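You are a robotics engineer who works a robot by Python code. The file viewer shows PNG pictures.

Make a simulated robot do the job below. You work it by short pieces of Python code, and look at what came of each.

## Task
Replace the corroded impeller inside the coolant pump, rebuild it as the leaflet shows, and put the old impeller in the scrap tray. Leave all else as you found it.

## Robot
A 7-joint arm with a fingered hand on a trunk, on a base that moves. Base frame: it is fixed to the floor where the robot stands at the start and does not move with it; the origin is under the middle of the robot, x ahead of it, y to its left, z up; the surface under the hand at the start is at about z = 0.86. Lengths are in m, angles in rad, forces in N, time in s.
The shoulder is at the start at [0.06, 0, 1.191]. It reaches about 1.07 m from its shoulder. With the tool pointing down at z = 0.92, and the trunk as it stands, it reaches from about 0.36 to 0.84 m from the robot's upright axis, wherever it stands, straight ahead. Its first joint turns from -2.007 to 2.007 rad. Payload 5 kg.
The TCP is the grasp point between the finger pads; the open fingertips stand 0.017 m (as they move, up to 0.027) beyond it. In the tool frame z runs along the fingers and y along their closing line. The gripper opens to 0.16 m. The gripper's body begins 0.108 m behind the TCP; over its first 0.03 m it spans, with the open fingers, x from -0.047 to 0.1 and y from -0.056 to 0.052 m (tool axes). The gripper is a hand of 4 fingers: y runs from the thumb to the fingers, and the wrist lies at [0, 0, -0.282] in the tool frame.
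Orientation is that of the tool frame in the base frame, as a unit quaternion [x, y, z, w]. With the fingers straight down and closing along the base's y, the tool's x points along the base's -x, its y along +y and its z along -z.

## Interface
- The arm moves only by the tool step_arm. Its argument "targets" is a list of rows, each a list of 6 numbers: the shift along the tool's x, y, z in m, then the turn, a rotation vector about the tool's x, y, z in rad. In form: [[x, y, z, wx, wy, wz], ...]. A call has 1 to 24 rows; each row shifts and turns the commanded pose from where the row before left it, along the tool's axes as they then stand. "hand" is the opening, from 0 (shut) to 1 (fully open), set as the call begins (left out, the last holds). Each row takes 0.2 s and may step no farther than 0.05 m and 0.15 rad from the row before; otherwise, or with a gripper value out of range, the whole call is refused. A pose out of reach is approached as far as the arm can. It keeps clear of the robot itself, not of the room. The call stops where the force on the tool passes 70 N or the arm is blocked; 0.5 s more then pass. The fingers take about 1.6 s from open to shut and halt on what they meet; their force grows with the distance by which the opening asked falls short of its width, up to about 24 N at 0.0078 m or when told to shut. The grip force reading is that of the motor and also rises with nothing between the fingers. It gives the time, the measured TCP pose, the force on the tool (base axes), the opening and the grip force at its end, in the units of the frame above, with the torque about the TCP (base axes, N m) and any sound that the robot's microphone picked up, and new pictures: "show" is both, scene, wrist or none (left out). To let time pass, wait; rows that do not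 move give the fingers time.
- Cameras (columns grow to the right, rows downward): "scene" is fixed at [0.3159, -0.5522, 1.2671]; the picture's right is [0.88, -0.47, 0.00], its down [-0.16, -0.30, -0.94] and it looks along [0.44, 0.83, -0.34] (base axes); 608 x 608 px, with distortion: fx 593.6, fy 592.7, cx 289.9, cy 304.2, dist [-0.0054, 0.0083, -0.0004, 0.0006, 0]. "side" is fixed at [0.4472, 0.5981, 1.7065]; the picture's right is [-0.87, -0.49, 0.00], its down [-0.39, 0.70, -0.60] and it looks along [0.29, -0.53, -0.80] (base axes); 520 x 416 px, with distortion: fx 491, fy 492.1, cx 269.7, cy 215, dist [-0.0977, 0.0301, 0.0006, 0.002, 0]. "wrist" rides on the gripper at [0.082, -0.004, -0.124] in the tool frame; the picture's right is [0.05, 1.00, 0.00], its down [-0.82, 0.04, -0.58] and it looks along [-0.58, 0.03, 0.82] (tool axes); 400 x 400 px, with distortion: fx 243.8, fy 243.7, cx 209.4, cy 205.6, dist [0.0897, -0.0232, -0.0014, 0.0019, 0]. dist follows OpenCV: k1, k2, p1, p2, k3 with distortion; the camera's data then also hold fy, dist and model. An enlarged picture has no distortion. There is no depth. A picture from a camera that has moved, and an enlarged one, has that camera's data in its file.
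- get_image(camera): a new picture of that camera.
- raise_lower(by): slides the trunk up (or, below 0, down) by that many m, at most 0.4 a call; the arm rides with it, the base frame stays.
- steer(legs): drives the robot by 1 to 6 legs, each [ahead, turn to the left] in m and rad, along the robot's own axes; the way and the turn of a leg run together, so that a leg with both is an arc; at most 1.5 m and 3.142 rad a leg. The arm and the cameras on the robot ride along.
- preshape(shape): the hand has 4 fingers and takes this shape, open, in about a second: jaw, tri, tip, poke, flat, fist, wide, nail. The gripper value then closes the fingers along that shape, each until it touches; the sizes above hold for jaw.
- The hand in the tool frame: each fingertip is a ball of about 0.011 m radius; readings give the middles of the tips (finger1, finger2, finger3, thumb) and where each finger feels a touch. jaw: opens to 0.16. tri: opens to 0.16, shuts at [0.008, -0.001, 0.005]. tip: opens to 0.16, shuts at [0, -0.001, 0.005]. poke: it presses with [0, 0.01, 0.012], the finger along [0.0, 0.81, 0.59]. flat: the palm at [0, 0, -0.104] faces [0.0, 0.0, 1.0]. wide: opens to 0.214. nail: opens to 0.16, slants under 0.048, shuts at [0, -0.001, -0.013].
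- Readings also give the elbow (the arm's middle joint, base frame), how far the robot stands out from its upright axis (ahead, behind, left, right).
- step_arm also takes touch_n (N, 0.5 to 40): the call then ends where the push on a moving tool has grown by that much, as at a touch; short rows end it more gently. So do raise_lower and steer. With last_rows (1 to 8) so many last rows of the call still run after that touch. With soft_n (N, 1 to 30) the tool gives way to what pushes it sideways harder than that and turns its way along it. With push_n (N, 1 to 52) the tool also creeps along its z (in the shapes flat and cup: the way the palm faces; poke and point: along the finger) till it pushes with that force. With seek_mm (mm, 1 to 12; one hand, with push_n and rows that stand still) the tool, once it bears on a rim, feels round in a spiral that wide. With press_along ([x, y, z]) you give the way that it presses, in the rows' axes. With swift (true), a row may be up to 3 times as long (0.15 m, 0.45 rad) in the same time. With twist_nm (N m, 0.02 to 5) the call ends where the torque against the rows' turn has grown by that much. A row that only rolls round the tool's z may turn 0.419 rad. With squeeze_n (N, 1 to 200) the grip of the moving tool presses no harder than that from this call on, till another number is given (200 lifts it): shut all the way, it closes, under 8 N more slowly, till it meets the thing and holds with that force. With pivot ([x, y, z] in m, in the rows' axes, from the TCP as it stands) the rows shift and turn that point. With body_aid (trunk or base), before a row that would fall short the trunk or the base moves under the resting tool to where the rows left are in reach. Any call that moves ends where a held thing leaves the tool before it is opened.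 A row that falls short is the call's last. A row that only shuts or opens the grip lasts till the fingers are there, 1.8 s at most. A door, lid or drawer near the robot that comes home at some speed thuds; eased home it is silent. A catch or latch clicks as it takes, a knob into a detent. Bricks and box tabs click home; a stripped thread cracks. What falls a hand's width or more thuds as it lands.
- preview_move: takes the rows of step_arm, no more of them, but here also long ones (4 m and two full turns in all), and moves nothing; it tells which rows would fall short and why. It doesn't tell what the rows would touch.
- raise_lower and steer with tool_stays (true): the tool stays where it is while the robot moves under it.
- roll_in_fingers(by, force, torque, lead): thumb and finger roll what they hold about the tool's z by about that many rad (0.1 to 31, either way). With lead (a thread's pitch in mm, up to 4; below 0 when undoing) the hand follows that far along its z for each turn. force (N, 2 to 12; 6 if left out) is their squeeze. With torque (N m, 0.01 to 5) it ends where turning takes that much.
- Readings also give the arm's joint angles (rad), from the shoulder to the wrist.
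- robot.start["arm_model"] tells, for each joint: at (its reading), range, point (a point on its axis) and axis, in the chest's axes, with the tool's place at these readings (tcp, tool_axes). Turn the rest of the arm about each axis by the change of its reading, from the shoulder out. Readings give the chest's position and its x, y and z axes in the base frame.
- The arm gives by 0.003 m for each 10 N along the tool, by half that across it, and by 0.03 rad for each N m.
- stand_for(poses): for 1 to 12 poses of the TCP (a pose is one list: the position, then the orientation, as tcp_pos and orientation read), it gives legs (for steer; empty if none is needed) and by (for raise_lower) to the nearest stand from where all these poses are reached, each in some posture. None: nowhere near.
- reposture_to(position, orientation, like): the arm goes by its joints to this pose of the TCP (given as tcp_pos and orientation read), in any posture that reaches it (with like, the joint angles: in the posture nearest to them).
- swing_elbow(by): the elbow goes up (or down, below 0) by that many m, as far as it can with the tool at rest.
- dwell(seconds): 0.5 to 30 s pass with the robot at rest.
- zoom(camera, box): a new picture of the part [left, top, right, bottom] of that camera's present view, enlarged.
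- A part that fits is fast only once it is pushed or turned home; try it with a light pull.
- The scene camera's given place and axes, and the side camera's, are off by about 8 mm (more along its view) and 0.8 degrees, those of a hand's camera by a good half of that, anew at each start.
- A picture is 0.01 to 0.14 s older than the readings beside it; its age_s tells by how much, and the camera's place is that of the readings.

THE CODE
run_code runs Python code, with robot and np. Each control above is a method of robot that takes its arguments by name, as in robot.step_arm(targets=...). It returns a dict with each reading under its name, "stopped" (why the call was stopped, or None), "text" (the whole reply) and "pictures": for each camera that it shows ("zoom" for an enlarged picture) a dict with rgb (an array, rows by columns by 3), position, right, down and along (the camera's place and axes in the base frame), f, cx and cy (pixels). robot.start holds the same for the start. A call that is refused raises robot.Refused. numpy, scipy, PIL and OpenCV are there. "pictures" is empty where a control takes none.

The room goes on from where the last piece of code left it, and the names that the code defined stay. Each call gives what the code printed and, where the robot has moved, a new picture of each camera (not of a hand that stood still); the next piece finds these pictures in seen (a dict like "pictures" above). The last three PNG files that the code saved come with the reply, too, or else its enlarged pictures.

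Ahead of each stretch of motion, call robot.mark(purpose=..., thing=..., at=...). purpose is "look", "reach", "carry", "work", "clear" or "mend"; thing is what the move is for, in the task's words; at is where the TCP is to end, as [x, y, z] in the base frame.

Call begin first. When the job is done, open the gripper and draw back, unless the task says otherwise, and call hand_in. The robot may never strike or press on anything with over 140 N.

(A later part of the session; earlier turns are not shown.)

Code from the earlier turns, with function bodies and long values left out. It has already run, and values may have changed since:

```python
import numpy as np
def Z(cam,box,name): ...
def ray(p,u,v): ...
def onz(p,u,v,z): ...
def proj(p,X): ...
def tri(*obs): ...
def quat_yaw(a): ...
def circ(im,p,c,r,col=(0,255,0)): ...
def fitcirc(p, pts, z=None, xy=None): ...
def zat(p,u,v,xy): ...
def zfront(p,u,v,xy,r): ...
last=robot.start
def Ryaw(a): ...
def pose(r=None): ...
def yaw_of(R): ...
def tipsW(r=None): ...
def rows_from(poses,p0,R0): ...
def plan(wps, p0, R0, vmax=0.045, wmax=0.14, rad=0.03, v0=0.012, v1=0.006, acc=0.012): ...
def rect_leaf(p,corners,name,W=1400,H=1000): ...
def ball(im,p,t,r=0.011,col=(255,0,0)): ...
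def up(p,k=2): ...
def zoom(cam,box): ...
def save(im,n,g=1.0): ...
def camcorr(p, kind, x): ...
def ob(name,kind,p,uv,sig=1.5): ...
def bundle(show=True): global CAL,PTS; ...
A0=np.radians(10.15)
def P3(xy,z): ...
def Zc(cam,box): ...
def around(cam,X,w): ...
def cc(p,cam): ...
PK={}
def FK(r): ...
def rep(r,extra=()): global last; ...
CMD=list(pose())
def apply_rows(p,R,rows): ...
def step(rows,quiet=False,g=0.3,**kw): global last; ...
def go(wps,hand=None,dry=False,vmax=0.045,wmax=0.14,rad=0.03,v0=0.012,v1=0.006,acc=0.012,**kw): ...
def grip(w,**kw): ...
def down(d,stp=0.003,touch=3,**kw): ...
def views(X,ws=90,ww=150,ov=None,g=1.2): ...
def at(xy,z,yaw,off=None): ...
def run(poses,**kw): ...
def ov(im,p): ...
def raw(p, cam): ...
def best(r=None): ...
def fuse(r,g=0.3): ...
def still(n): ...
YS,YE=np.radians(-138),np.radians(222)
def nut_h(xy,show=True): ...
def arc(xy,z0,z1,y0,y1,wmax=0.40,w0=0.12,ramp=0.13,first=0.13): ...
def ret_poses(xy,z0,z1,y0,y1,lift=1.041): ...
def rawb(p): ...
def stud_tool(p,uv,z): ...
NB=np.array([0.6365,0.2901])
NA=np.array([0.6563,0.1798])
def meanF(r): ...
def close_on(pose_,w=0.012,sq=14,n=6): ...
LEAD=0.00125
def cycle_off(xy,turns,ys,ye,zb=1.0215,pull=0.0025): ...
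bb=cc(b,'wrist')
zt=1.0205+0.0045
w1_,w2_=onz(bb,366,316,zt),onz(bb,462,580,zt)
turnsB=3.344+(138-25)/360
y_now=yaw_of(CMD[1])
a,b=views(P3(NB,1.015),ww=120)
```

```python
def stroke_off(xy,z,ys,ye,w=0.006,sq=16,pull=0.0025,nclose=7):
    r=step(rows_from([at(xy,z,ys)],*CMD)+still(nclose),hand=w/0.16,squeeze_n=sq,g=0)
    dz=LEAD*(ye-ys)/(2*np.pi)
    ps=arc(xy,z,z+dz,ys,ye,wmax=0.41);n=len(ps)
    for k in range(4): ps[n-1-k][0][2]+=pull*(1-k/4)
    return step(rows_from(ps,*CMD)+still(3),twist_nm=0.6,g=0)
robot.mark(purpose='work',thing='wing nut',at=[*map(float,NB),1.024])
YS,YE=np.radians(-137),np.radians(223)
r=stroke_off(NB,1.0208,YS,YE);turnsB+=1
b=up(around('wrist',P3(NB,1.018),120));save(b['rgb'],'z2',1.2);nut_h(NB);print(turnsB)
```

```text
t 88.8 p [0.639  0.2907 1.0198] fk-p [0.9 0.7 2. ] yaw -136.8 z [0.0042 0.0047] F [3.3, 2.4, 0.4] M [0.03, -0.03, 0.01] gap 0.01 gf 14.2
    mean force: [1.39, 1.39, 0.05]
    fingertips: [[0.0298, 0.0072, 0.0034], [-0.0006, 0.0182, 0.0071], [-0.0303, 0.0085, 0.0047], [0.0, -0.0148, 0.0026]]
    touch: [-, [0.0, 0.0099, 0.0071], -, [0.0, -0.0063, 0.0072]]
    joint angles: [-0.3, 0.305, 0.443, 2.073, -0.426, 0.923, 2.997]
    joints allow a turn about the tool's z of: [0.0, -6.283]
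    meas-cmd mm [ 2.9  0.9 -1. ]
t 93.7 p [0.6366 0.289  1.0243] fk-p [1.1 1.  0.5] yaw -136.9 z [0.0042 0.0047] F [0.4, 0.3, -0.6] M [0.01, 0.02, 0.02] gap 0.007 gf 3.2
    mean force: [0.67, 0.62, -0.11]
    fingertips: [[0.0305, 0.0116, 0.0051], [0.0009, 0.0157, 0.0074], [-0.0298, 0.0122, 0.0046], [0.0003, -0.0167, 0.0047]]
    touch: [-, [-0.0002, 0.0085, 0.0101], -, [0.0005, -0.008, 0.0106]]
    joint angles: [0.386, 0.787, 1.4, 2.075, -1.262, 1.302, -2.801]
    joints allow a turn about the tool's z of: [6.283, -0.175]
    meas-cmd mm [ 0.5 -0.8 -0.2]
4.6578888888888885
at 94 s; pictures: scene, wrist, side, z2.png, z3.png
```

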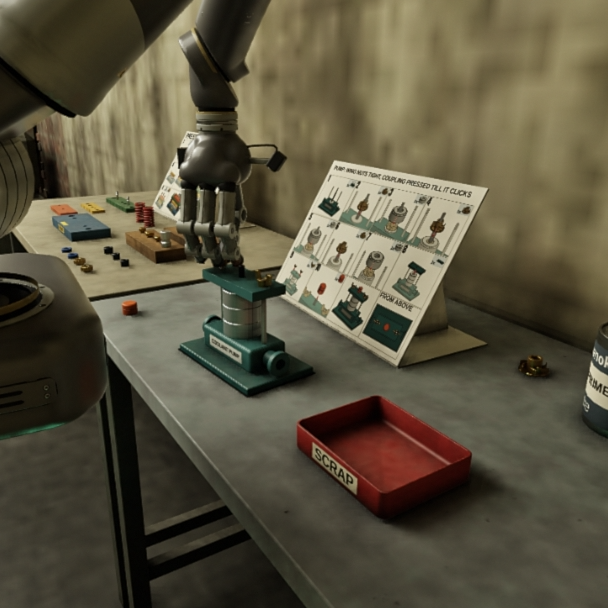

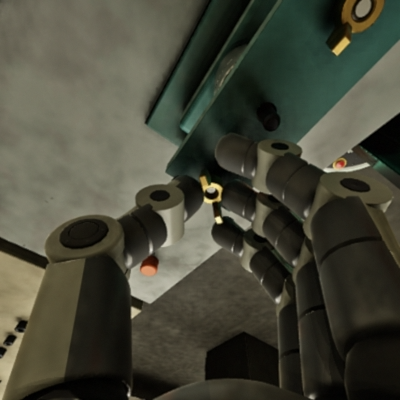

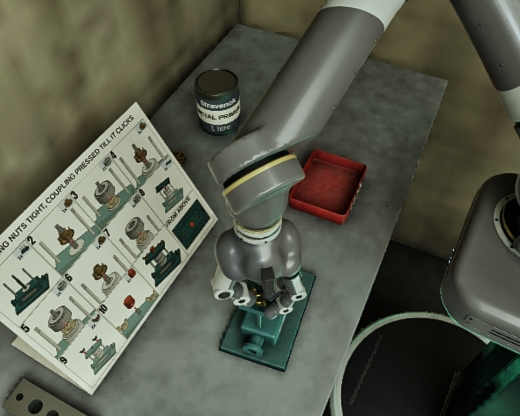

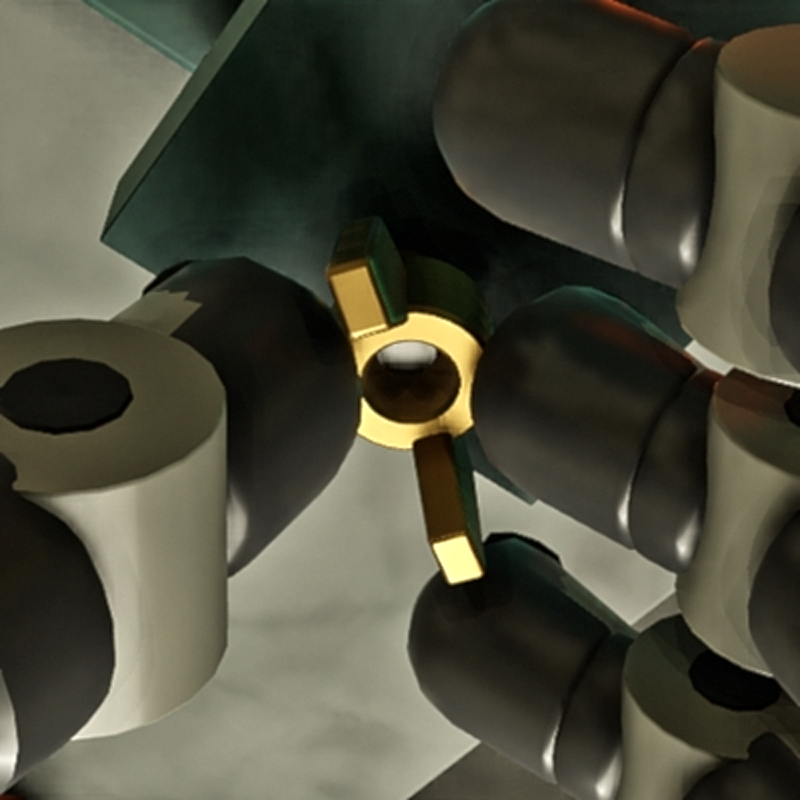

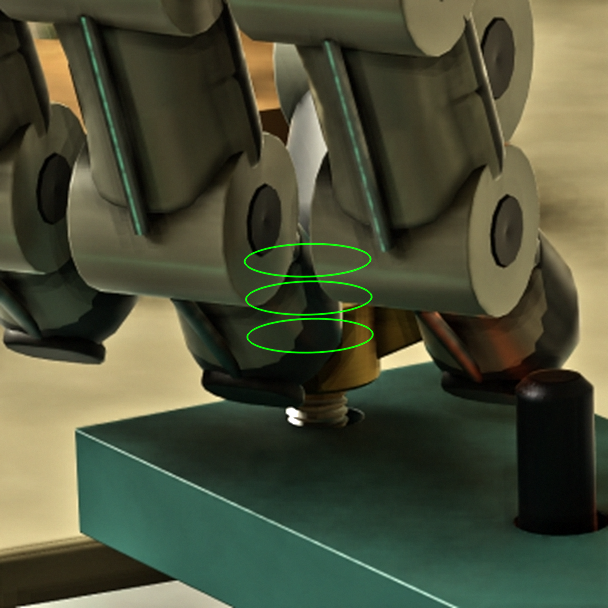

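```python
def swing_back(xy,z1,y0,y1,wopen=0.047):
    step(rows_from([at(xy,max(z1,CMD[0][2]-0.001),y0)],*CMD)+still(3),hand=wopen/0.16,quiet=True,g=0.2)
    r=run(ret_poses(xy,CMD[0][2],z1,y0,y1),quiet=True,g=0.3)
    print('at start: meas-target',np.round((best()-at(xy,z1,y1)[0])*1000,1),r['stopped'],[l for l in r['text'].split('\n') if l.startswith(('touch','heard','joint an','row'))])
    return r
swing_back(NB,1.0205,YE,YS)
b=up(around('wrist',P3(NB,1.018),120));save(b['rgb'],'z2',1.2);nut_h(NB)
d=around('side',P3(NB,1.018),70);save(d['rgb'],'z1',1.2)
```

```text
at start: meas-target [ 1.5  0.6 -0.1] None ['joint angles: [-0.3, 0.307, 0.442, 2.073, -0.421, 0.925, 2.991]']
at 100 s; pictures: scene, wrist, side, z2.png, z3.png, z1.png
```

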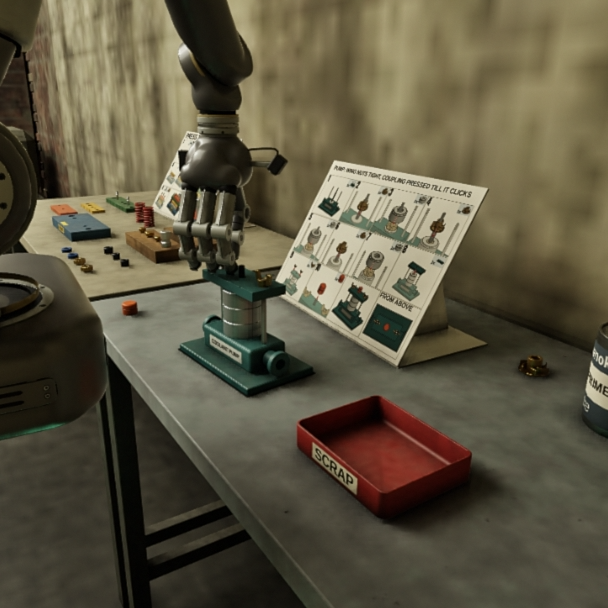

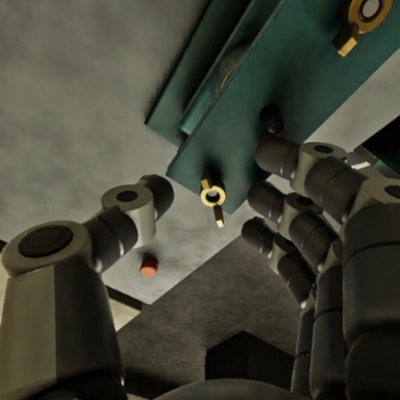

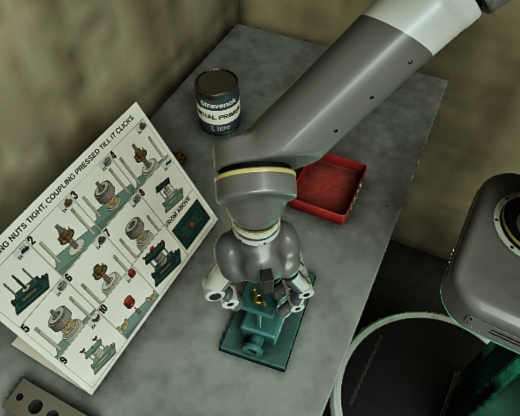

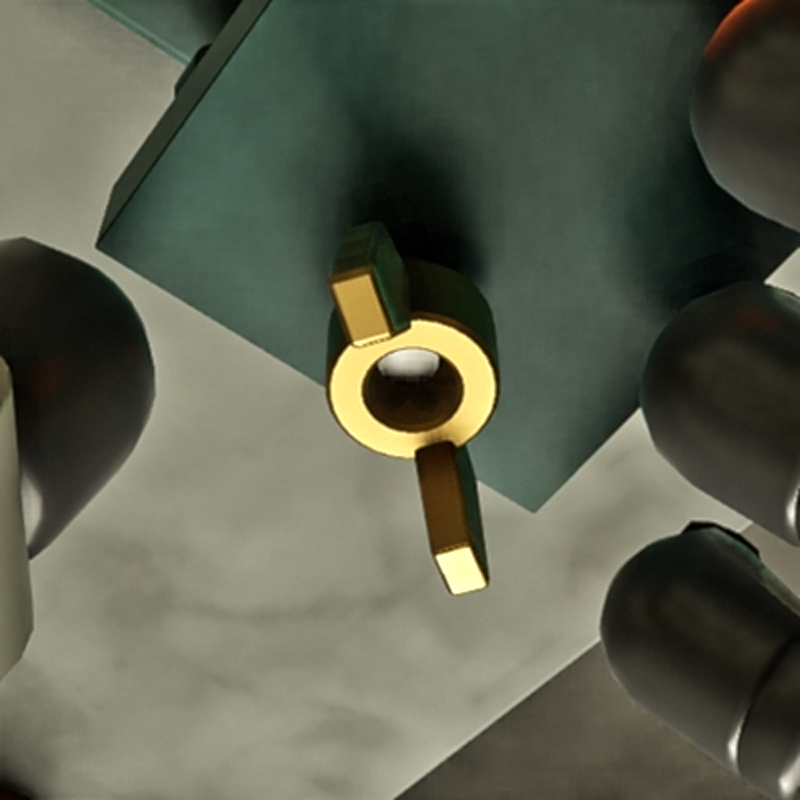

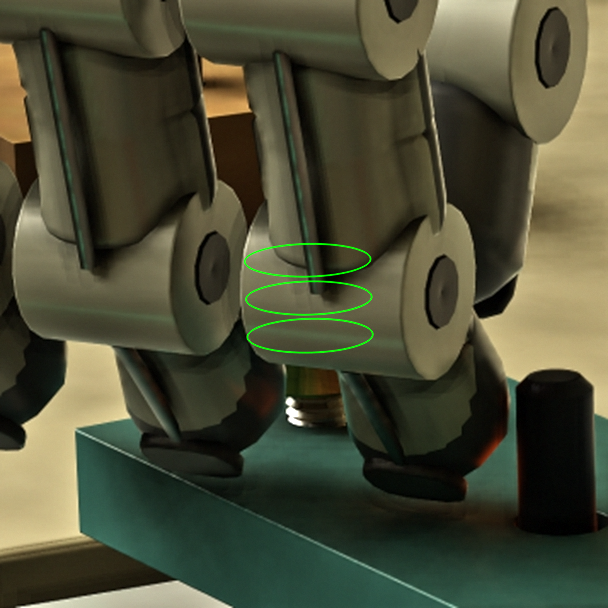

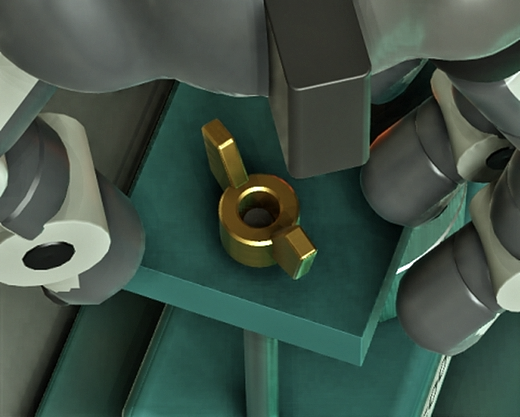

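```python
ims=[around('scene',P3(NB,1.008),26) for _ in range(4)]
p=cc(ims[0],'scene');im=np.mean([q['rgb'] for q in ims],0);im=(255*(im/255)**0.6).astype(np.uint8)
for z in (1.000,1.005): circ(im,p,[NB[0]+0.0011,NB[1]-0.0005,z],0.008)
save(im,'z1')
d=cc(around('side',P3(NB,1.015),50),'side');im=d['rgb'].copy()
for z in (1.016,): circ(im,d,[*PTS['B'][:2],z],0.008)
save(im,'z2',1.3)
```

```text
at 100 s; pictures: z1.png, z2.png
```

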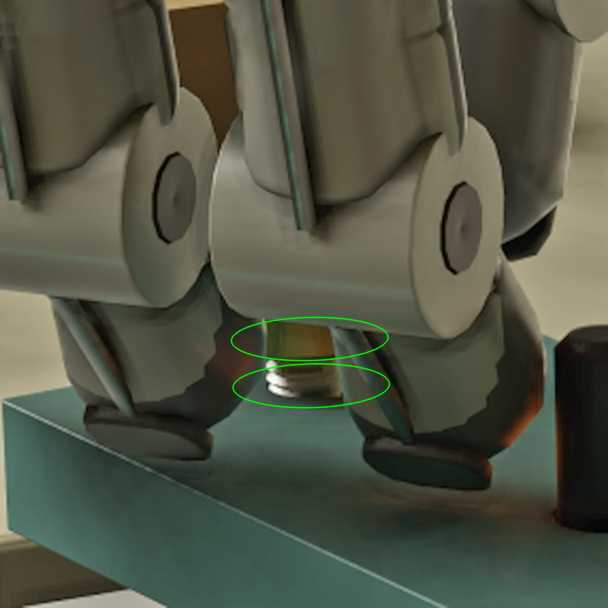

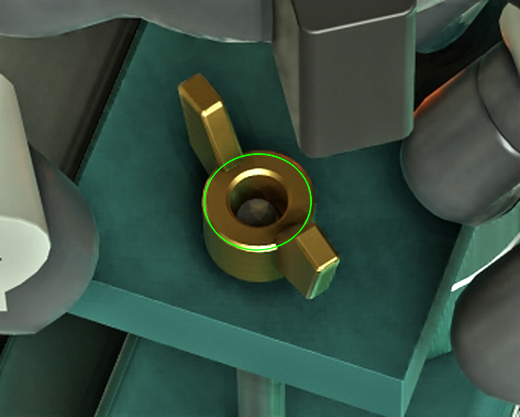

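```python
r=step(rows_from([at(NB,1.0202,YS)],*CMD)+still(7),hand=0.004/0.16,squeeze_n=12,g=0)
ps=arc(NB,1.0202,1.0208,YS,A0)
r=run(ps,twist_nm=0.5,g=0)
r=step([[0,0,-0.002,0,0,0]]*5,touch_n=5,g=0)
a,b=views(P3(NB,1.022),ws=60,ww=120)
```

```text
t 101.8 p [0.6371 0.289  1.0203] fk-p [0.4 1.7 0.2] yaw -136.8 z [0.0005 0.0063] F [1.3, 1.3, 0.4] M [-0.02, 0.02, -0.01] gap 0.0104 gf 12.5
    mean force: [-0.02, -0.09, 0.14]
    fingertips: [[0.0303, 0.0102, 0.0054], [0.0, 0.0167, 0.0071], [-0.0309, 0.0093, 0.0048], [0.0001, -0.0178, 0.0027]]
    touch: [-, [0.0006, 0.0094, 0.0058], -, [0.0002, -0.0073, 0.0041]]
    joint angles: [-0.3, 0.305, 0.442, 2.077, -0.419, 0.922, 2.991]
    joints allow a turn about the tool's z of: [0.0, -6.283]
    meas-cmd mm [ 1.  -0.8  0.1]
t 104.3 p [0.6367 0.2894 1.0197] fk-p [-0.7  1.6  1. ] yaw 10.4 z [ 0.0031 -0.0026] F [-2.4, 1.3, 0.7] M [-0.01, 0.0, 0.02] gap 0.0083 gf 11.6
    fingertips: [[0.0295, 0.0083, 0.0037], [0.0, 0.0167, 0.0071], [-0.0306, 0.0068, 0.0037], [0.0001, -0.0178, 0.0027]]
    touch: [-, [-0.0004, 0.0089, 0.0066], -, [0.0, -0.0068, 0.0031]]
    joint angles: [0.106, 0.431, 0.941, 2.075, -0.737, 1.004, 0.658]
    joints allow a turn about the tool's z of: [2.618, -3.84]
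    meas-cmd mm [-0.3 -0.8 -1.1]
t 105.8 p [0.6385 0.2901 1.0302] fk-p [-0.3  0.7  0.6] yaw 10.2 z [ 0.0044 -0.001 ] F [0.3, -0.3, 0.6] M [-0.04, 0.01, -0.04] gap 0.0078 gf 11.8
    fingertips: [[0.0296, 0.0064, 0.0048], [0.0, 0.0167, 0.0071], [-0.0306, 0.0068, 0.0037], [0.0001, -0.0178, 0.0027]]
    touch: [-, [-0.0002, 0.0089, 0.0061], -, [-0.0007, -0.0077, 0.0027]]
    joint angles: [0.119, 0.414, 0.951, 2.063, -0.719, 1.028, 0.632]
    joints allow a turn about the tool's z of: [2.618, -3.84]
    meas-cmd mm [ 1.5 -0.1 -0.6]
at 106 s; pictures: scene, wrist, side, z1.png, z2.png
```

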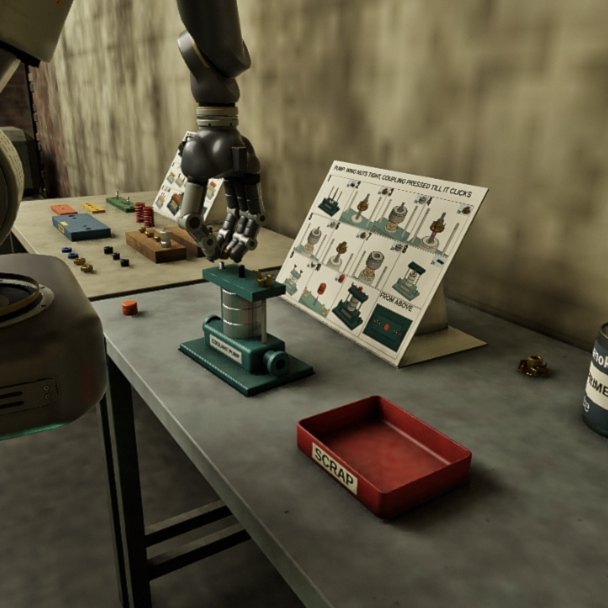

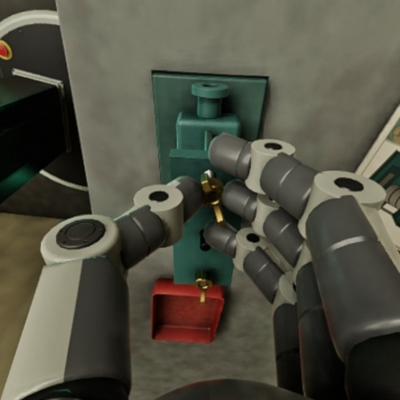

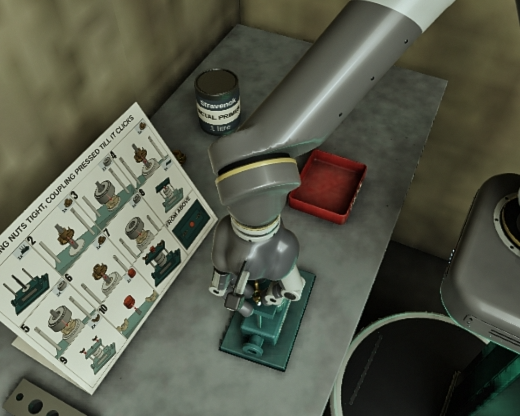

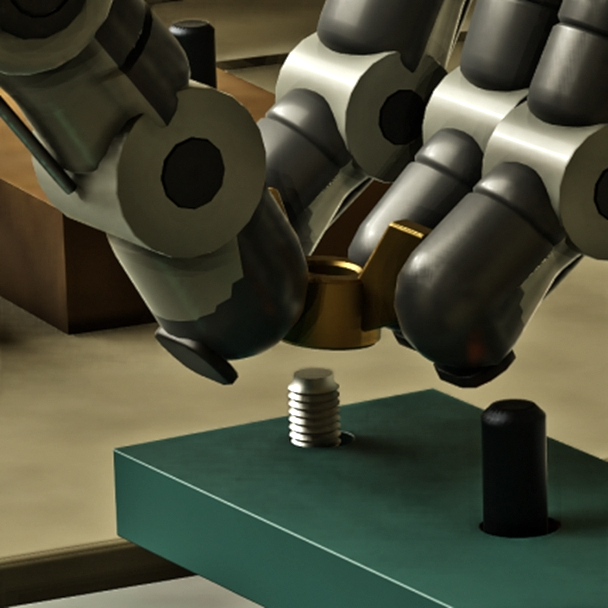

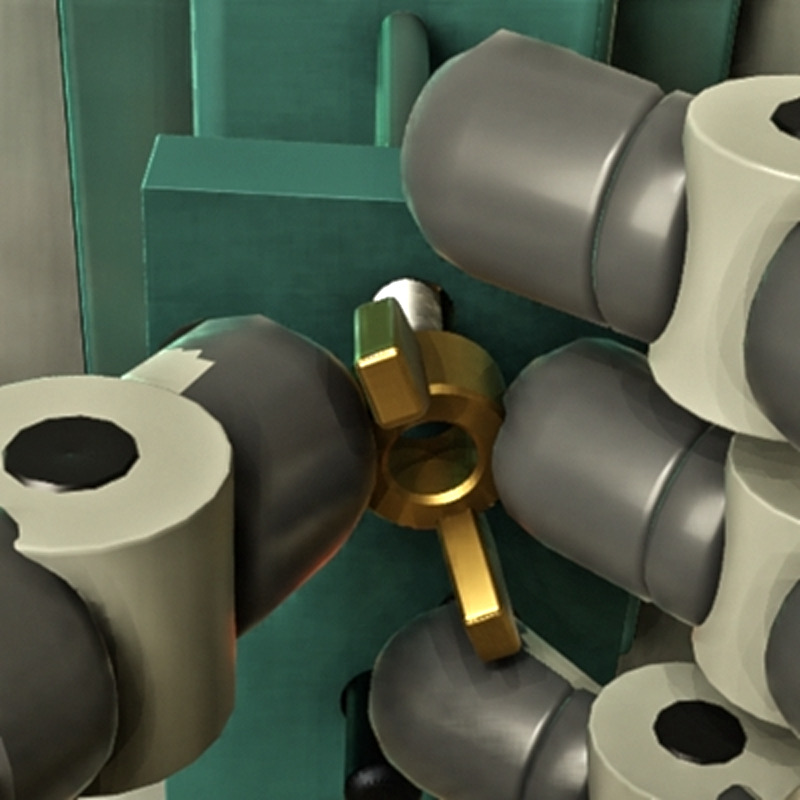

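```python
PK['nutB']=np.array([0.55,0.44])
robot.mark(purpose='carry',thing='wing nut',at=[0.55,0.44,0.88])
p=CMD[0]
r=go([([p[0],p[1],1.055],None),([0.565,0.41,1.03],Ryaw(A0)),(P3(PK['nutB'],0.95),None),(P3(PK['nutB'],0.888),None)],rad=0.04,vmax=0.035)
r=down(0.012,0.002,2)
PK['nutB_z']=best()[2]
a,b=views(P3(PK['nutB'],0.875),ws=60,ww=120)
```

```text
t 108.5 p [0.5487 0.4393 0.8875] fk-p [-1.2  0.5 -0.1] yaw 10.2 z [ 0.0044 -0.001 ] F [0.2, 0.1, -0.4] M [-0.02, 0.01, -0.02] gap 0.0076 gf 10.3
    fingertips: [[0.0292, 0.0089, 0.003], [0.0, 0.0167, 0.0071], [-0.0306, 0.0068, 0.0037], [-0.0001, -0.0171, 0.0037]]
    touch: [-, [0.0005, 0.009, 0.0058], -, [-0.0005, -0.0075, 0.0044]]
    joint angles: [-0.468, 0.785, 0.716, 1.923, -0.997, 0.853, 1.244]
    joints allow a turn about the tool's z of: [3.316, -4.363]
    meas-cmd mm [-1.3 -0.7 -0.5]
t 110.2 p [0.5498 0.4397 0.8791] fk-p [-0.8 -0.7  0.3] yaw 10.2 z [ 0.0044 -0.001 ] F [0.0, -0.3, 1.6] M [-0.05, 0.05, 0.04] gap 0.0067 gf 10.5
    fingertips: [[0.0304, 0.0075, 0.0044], [0.0005, 0.015, 0.0071], [-0.0306, 0.0068, 0.0037], [-0.0001, -0.0171, 0.0037]]
    touch: [-, [-0.0004, 0.0084, 0.0069], -, [0.0007, -0.0102, 0.0081]]
    joint angles: [-0.476, 0.799, 0.702, 1.92, -1.004, 0.84, 1.255]
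    joints allow a turn about the tool's z of: [3.316, -4.363]
    stopped in row 6: the force on the tool changed by as much as was asked; the commanded pose now lies on the row's line, as far along as the tool got
    meas-cmd mm [ 0.4 -0.2  0. ]
at 110 s; pictures: scene, wrist, side, z1.png, z2.png
```

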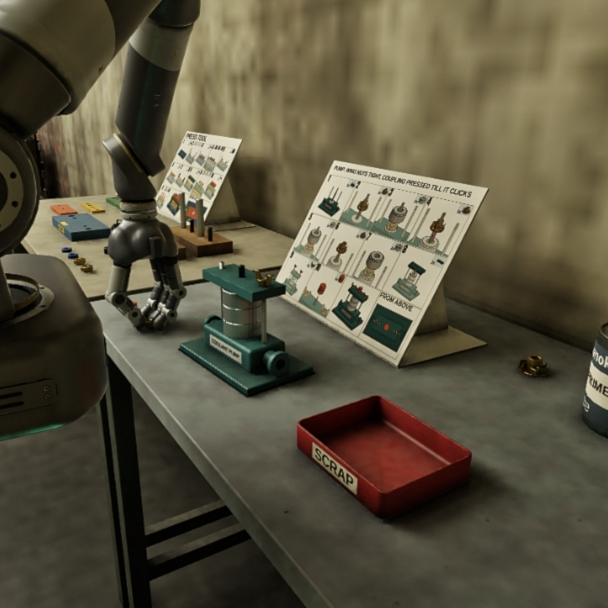

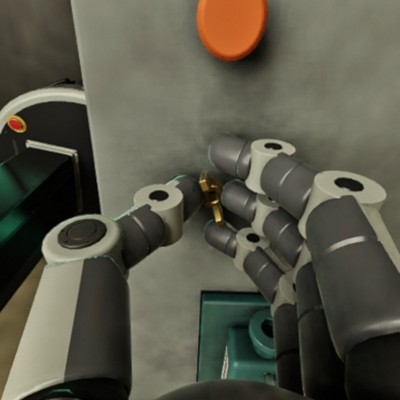

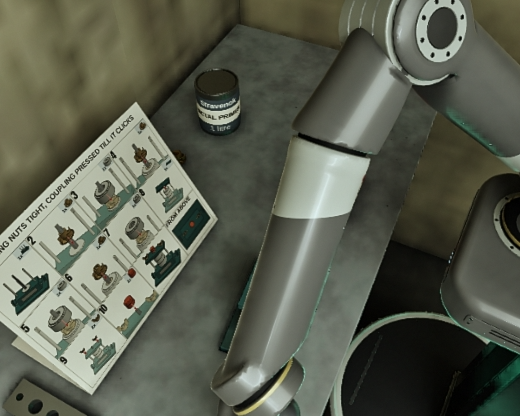

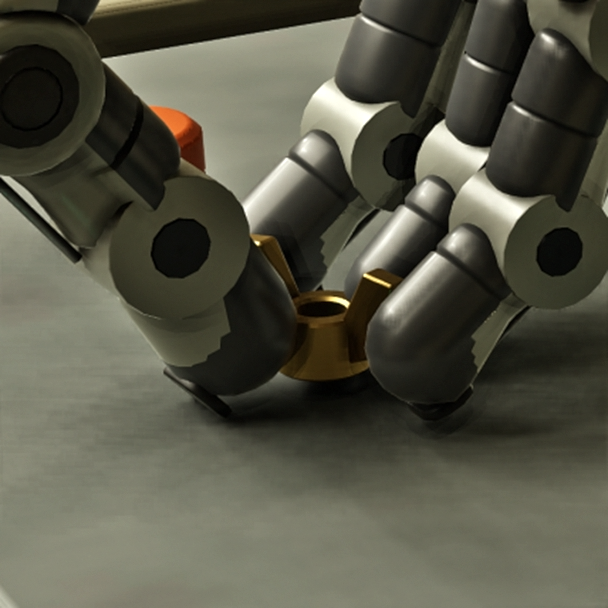

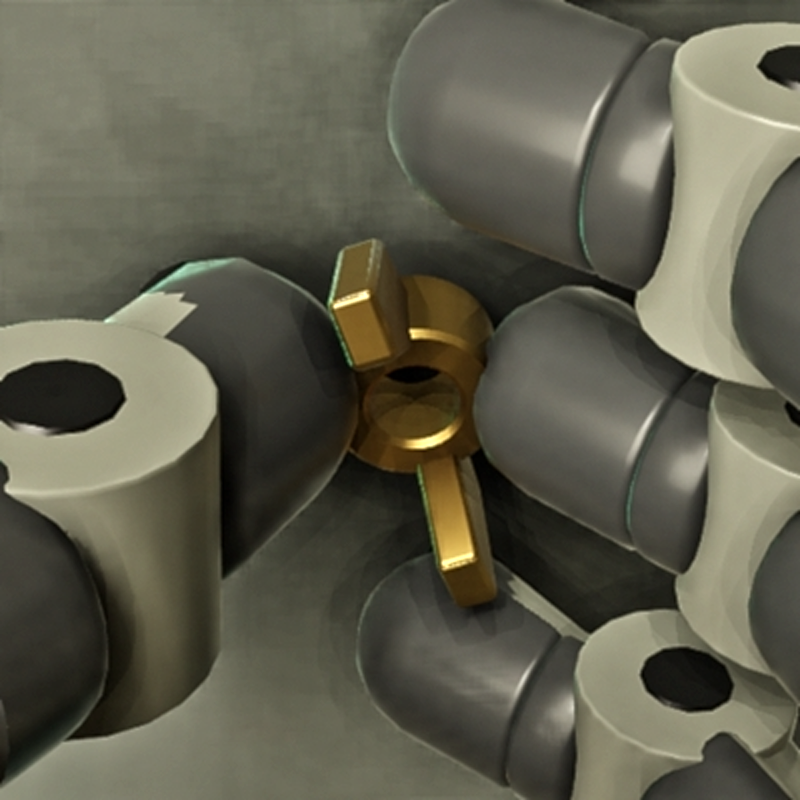

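```python
robot.mark(purpose='clear',thing='wing nut',at=[0.55,0.44,0.95])
r=step([[0,0,-0.0005,0,0,0]]+still(3),hand=0.036/0.16,g=0.2)
b=cc(up(around('wrist',P3(PK['nutB'],0.875),120)),'wrist');save(b['rgb'],'z3',1.2);bNB=b;bNB_best=best()-np.array(last['tcp_pos'])
YSA=np.radians(-148)
robot.mark(purpose='reach',thing='wing nut',at=[*map(float,NA),1.0205])
p=CMD[0]
wps=[([p[0],p[1],0.96],None),([0.565,0.41,1.06],Ryaw(np.radians(-15))),([0.62,0.27,1.075],Ryaw(np.radians(-90))),at(NA,1.06,YSA),at(NA,1.04,YSA)]
ps=plan(wps,*CMD,rad=0.03);print(len(ps))
print(robot.preview_move(targets=rows_from(ps[1::2]+[ps[-1]],*CMD))['text'])
r=go(wps,hand=0.036/0.16,g=0.5)
a,b=views(P3(NA,1.015),ww=130,ov=lambda im,p:circ(im,p,[*NA,1.011],0.008))
```

```text
t 112.1 p [0.5517 0.4389 0.8797] fk-p [-2.   0.1  0. ] yaw 10.2 z [ 0.0044 -0.001 ] F [-0.9, 0.1, -0.8] M [-0.02, -0.03, -0.02] gap 0.0348 gf 0.1
    mean force: [-0.11, -0.22, -0.25]
    fingertips: [[0.0302, 0.0282, 0.006], [0.0006, 0.029, 0.0068], [-0.0301, 0.0276, 0.006], [-0.0006, -0.0305, 0.0033]]
    joint angles: [-0.475, 0.798, 0.702, 1.92, -1.004, 0.84, 1.251]
    joints allow a turn about the tool's z of: [3.316, -4.363]
    meas-cmd mm [ 2.4 -0.8  0.1]
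25
every row is in reach
fingertips at the last pose, as now bent (base frame): [[0.649, 0.139, 1.034], [0.632, 0.164, 1.033], [0.617, 0.19, 1.034], [0.682, 0.195, 1.036]]
t 115.2 p [0.6051 0.3081 1.0705] fk-p [-1.  -0.4  0.4] yaw -69.1 z [-0.0055 -0.0031] F [0.4, -0.2, 0.3] M [-0.05, -0.01, 0.01] gap 0.0348 gf 0.1
    fingertips: [[0.0302, 0.0282, 0.006], [0.0006, 0.029, 0.0068], [-0.0301, 0.0276, 0.006], [-0.0006, -0.0308, 0.0044]]
    joint angles: [-0.138, 0.23, 0.703, 2.054, -0.475, 1.082, 1.857]
    joints allow a turn about the tool's z of: [1.222, -5.236]
    meas-cmd mm [ 0.6 -1.3 -0.3]
t 117.9 p [0.6563 0.1791 1.041 ] fk-p [-1.1 -1.1 -0.9] yaw -148.1 z [ 0.0008 -0.0027] F [-0.8, 0.1, -0.2] M [0.03, -0.05, -0.02] gap 0.0348 gf 0.0
    fingertips: [[0.0302, 0.0282, 0.006], [0.0006, 0.029, 0.0068], [-0.0301, 0.0276, 0.006], [-0.0006, -0.0308, 0.0044]]
    joint angles: [-0.07, 0.168, 0.412, 2.185, -0.346, 0.942, 2.88]
    joints allow a turn about the tool's z of: [0.175, -6.283]
    meas-cmd mm [0.9 0.4 1.1]
at 118 s; pictures: scene, wrist, side, z3.png, z1.png, z2.png
```

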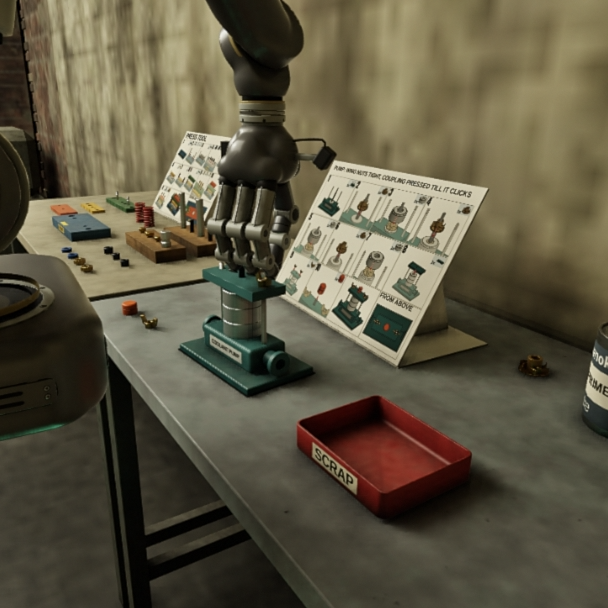

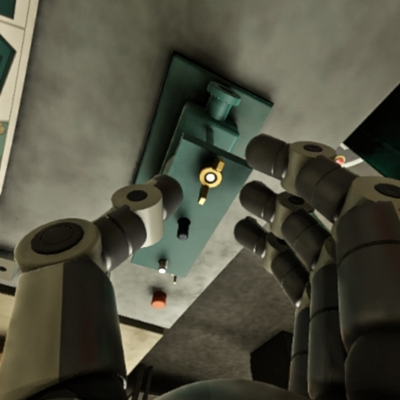

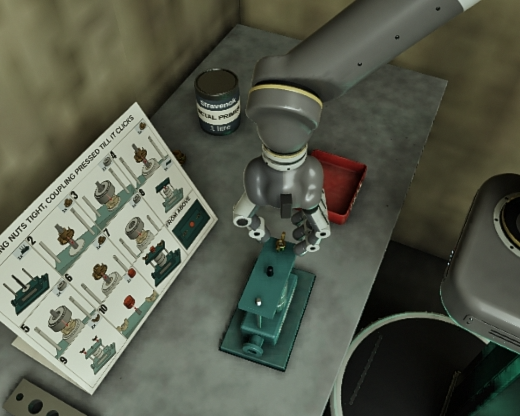

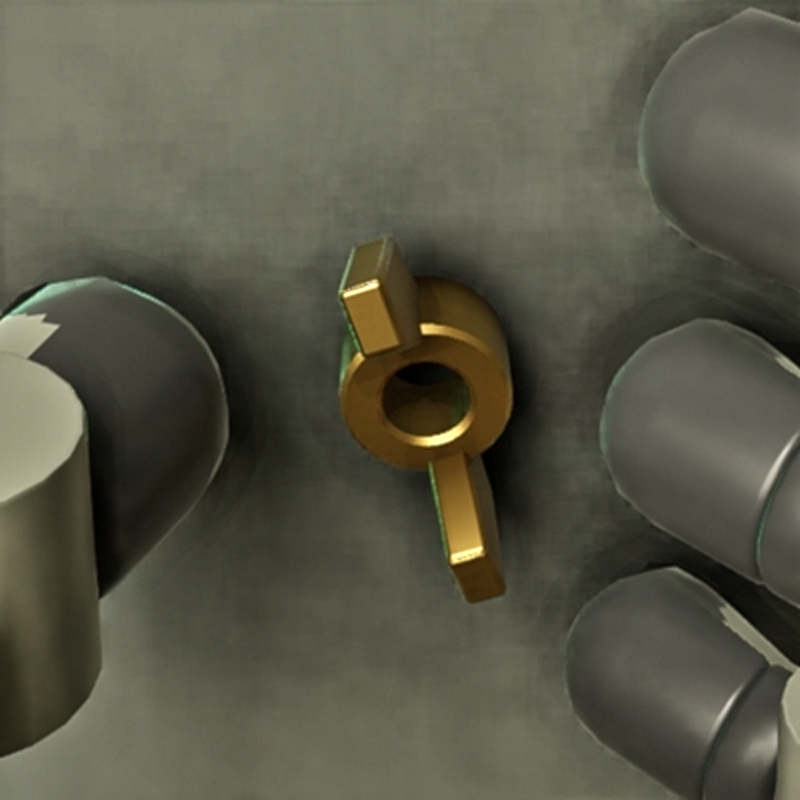

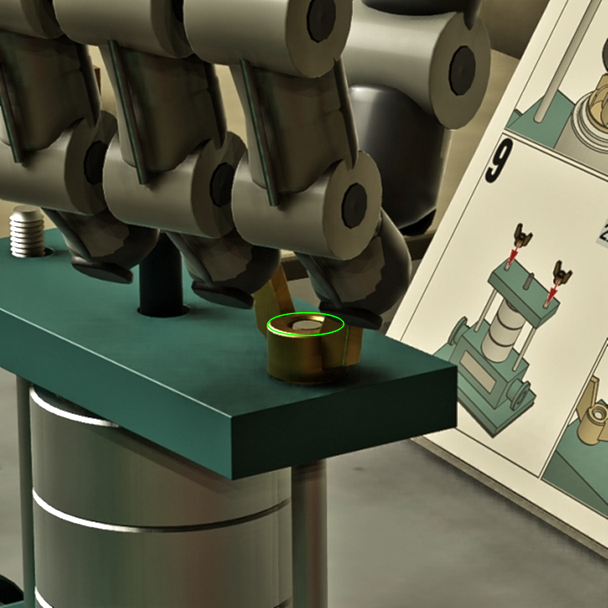

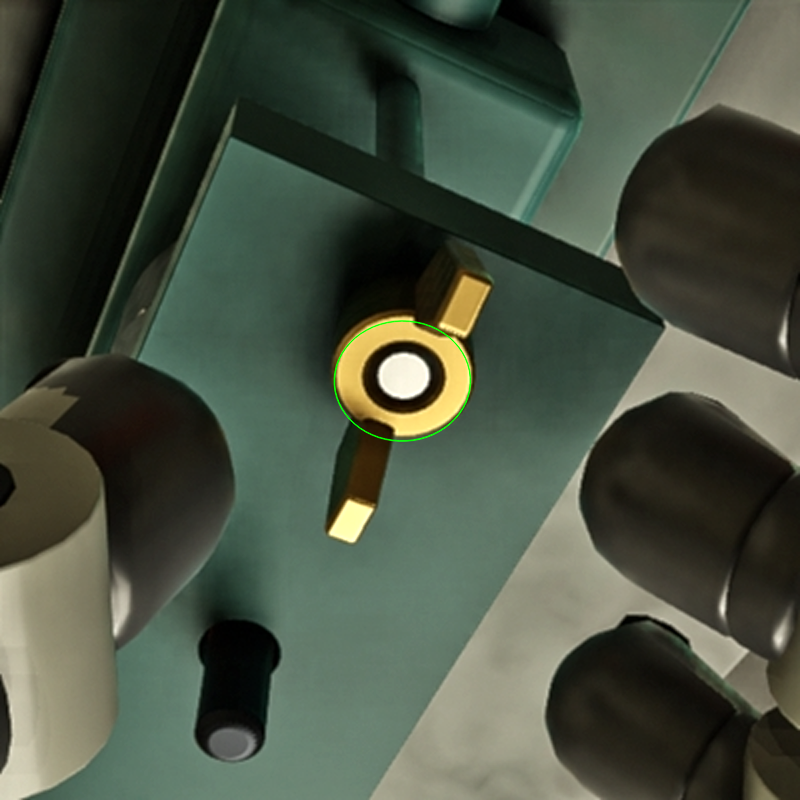

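```python
br=rawb(b)
for nm,uv in dict(A=(403,376),cr=(231,138),cn=(664,326)).items(): ob(nm,'wrist',br,uv,5)
print('shaft',onz(cc(br,'wrist'),231,743,1.0183),'A',onz(cc(br,'wrist'),403,376,1.011))
PK['nutB']=(onz(bNB,427,402,0.873)+bNB_best)[:2];print(PK['nutB'])
r=go([at(NA,1.0206,YSA)],g=0.3)
robot.mark(purpose='work',thing='wing nut',at=[*map(float,NA),1.021])
r=step(rows_from([at(NA,1.0206,YSA)],*CMD)+still(6),hand=0.006/0.16,squeeze_n=16,g=0)
r=run([at(NA,1.0206,YSA+0.12*k) for k in range(1,9)],twist_nm=0.8,g=0)
a,b=views(P3(NA,1.012),ww=120)
```

```text
shaft [0.6458 0.233  1.0183] A [0.6561 0.1782 1.011 ]
[0.5519 0.4388]
t 118.8 p [0.6578 0.1795 1.0219] fk-p [-1.3 -0.   0.5] yaw -148.1 z [-0.001  -0.0017] F [0.8, -0.9, 0.2] M [0.02, 0.01, 0.0] gap 0.0348 gf 0.0
    fingertips: [[0.0302, 0.0282, 0.006], [0.0006, 0.029, 0.0068], [-0.0301, 0.0276, 0.006], [-0.0006, -0.0308, 0.0044]]
    joint angles: [-0.082, 0.204, 0.405, 2.197, -0.353, 0.887, 2.916]
    joints allow a turn about the tool's z of: [0.175, -6.283]
    meas-cmd mm [ 1.9 -0.   1.3]
t 120.9 p [0.6577 0.1792 1.0224] fk-p [-1.7 -0.1  0.1] yaw -148.1 z [ 0.0008 -0.0027] F [-1.4, -1.7, 4.4] M [-0.02, -0.01, 0.03] gap 0.0079 gf 5.1
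    mean force: [-0.97, -1.88, 3.95]
    fingertips: [[0.0305, 0.0132, 0.0047], [0.0003, 0.0138, 0.0059], [-0.03, 0.0131, 0.005], [-0.0002, -0.01, 0.0019]]
    touch: [-, [0.0004, 0.0085, 0.0123], -, [-0.0045, -0.0063, 0.0102]]
    joint angles: [-0.082, 0.204, 0.405, 2.197, -0.353, 0.888, 2.916]
    joints allow a turn about the tool's z of: [0.175, -6.283]
    meas-cmd mm [ 1.8 -0.3  1.8]
t 122.9 p [0.6583 0.179  1.0224] fk-p [-1.3 -1.2  0.1] yaw -93.2 z [ 0.004  -0.0001] F [-0.2, 1.0, 5.2] M [0.04, 0.03, -0.02] gap 0.0078 gf 4.5
    fingertips: [[0.0305, 0.0132, 0.0047], [0.0006, 0.0131, 0.0059], [-0.03, 0.0131, 0.005], [-0.0003, -0.0125, 0.0022]]
    touch: [-, [0.0012, 0.007, 0.0114], -, [-0.0058, -0.0067, 0.0072]]
    joint angles: [0.075, 0.218, 0.571, 2.201, -0.407, 0.887, 2.005]
    joints allow a turn about the tool's z of: [1.047, -5.585]
    meas-cmd mm [ 2.  -0.3  1.8]
at 123 s; pictures: scene, wrist, side, z1.png, z2.png
```

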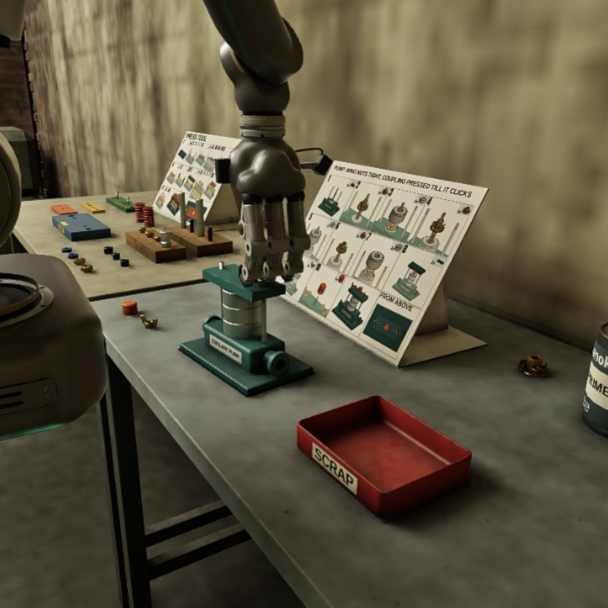

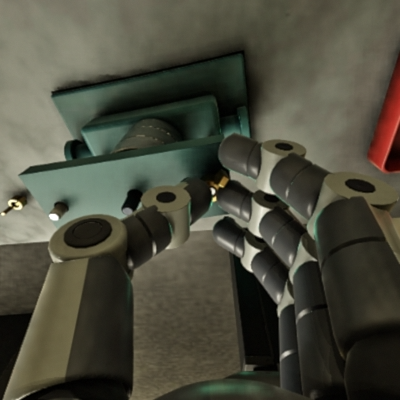

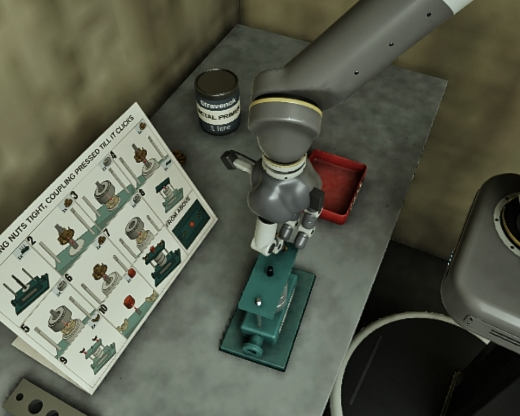

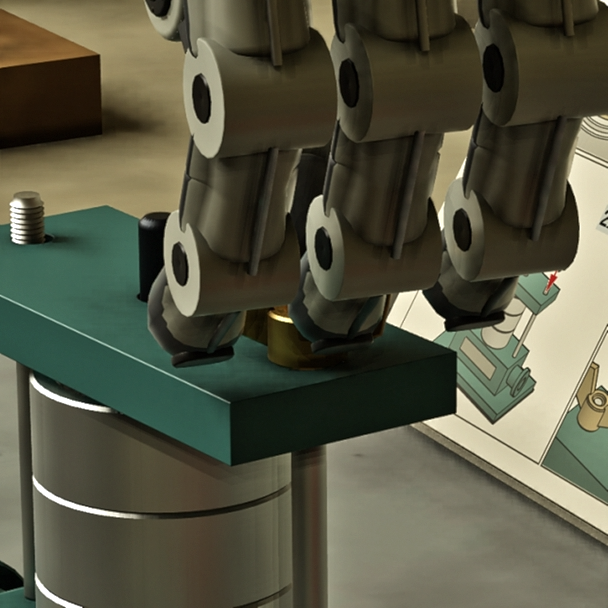

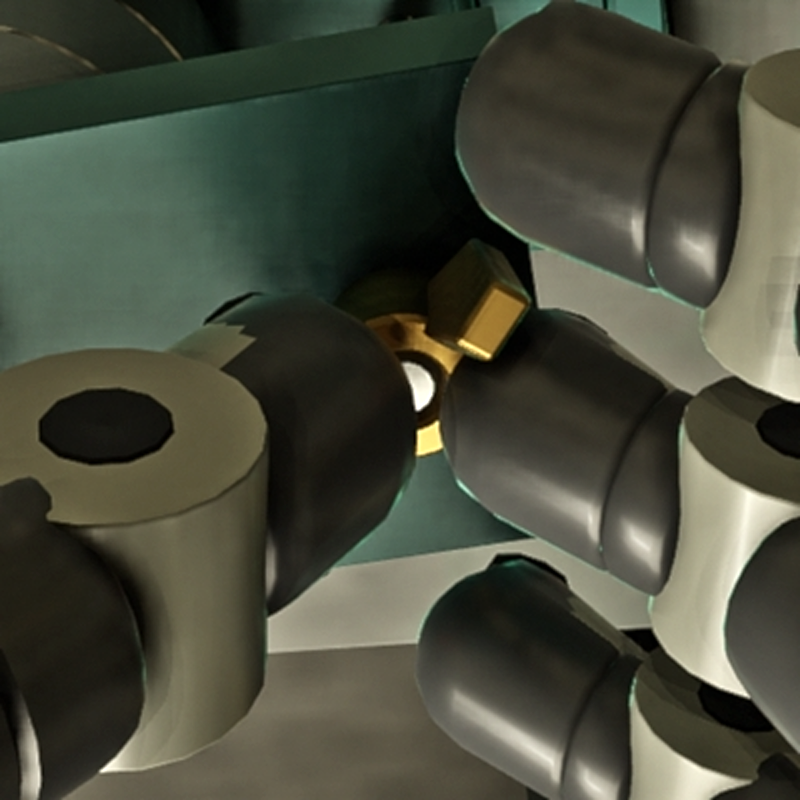

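```python
NA=np.array([0.6562,0.179])
CMD[0]+=np.array([0.001,-0.0003,0.001])
YEA=np.radians(214);YSA=np.radians(-151)
y_now=yaw_of(CMD[1])
r=run(arc(NA,1.0212,1.0218,y_now,YEA,wmax=0.41),twist_nm=0.6,g=0)
b=up(around('wrist',P3(NA,1.013),120));save(b['rgb'],'z1',1.2)
swing_back(NA,1.0205,YEA,YSA)
b=up(around('wrist',P3(NA,1.013),120));save(b['rgb'],'z2',1.2);nut_h(NA)
```

```text
t 126.6 p [0.6567 0.1787 1.0231] fk-p [-0.8 -0.9 -0.2] yaw -146.1 z [0.0019 0.0035] F [2.1, -1.5, 7.0] M [0.03, 0.01, -0.05] gap 0.0076 gf 4.6
    fingertips: [[0.0305, 0.0132, 0.0047], [-0.0007, 0.0145, 0.0057], [-0.0312, 0.0119, 0.0047], [-0.0003, -0.0125, 0.0022]]
    touch: [-, [0.0014, 0.0072, 0.0118], -, [-0.0045, -0.0075, 0.0079]]
    joint angles: [0.735, 0.712, 1.461, 2.203, -1.187, 1.218, -2.855]
    joints allow a turn about the tool's z of: [6.283, -0.175]
    meas-cmd mm [ 0.9 -0.   1.3]
at start: meas-target [-1.1 -0.  -2.2] None ['joint angles: [-0.009, 0.209, 0.478, 2.211, -0.363, 0.867, 2.988]']
at 132 s; pictures: scene, wrist, side, z1.png, z2.png, z3.png
```

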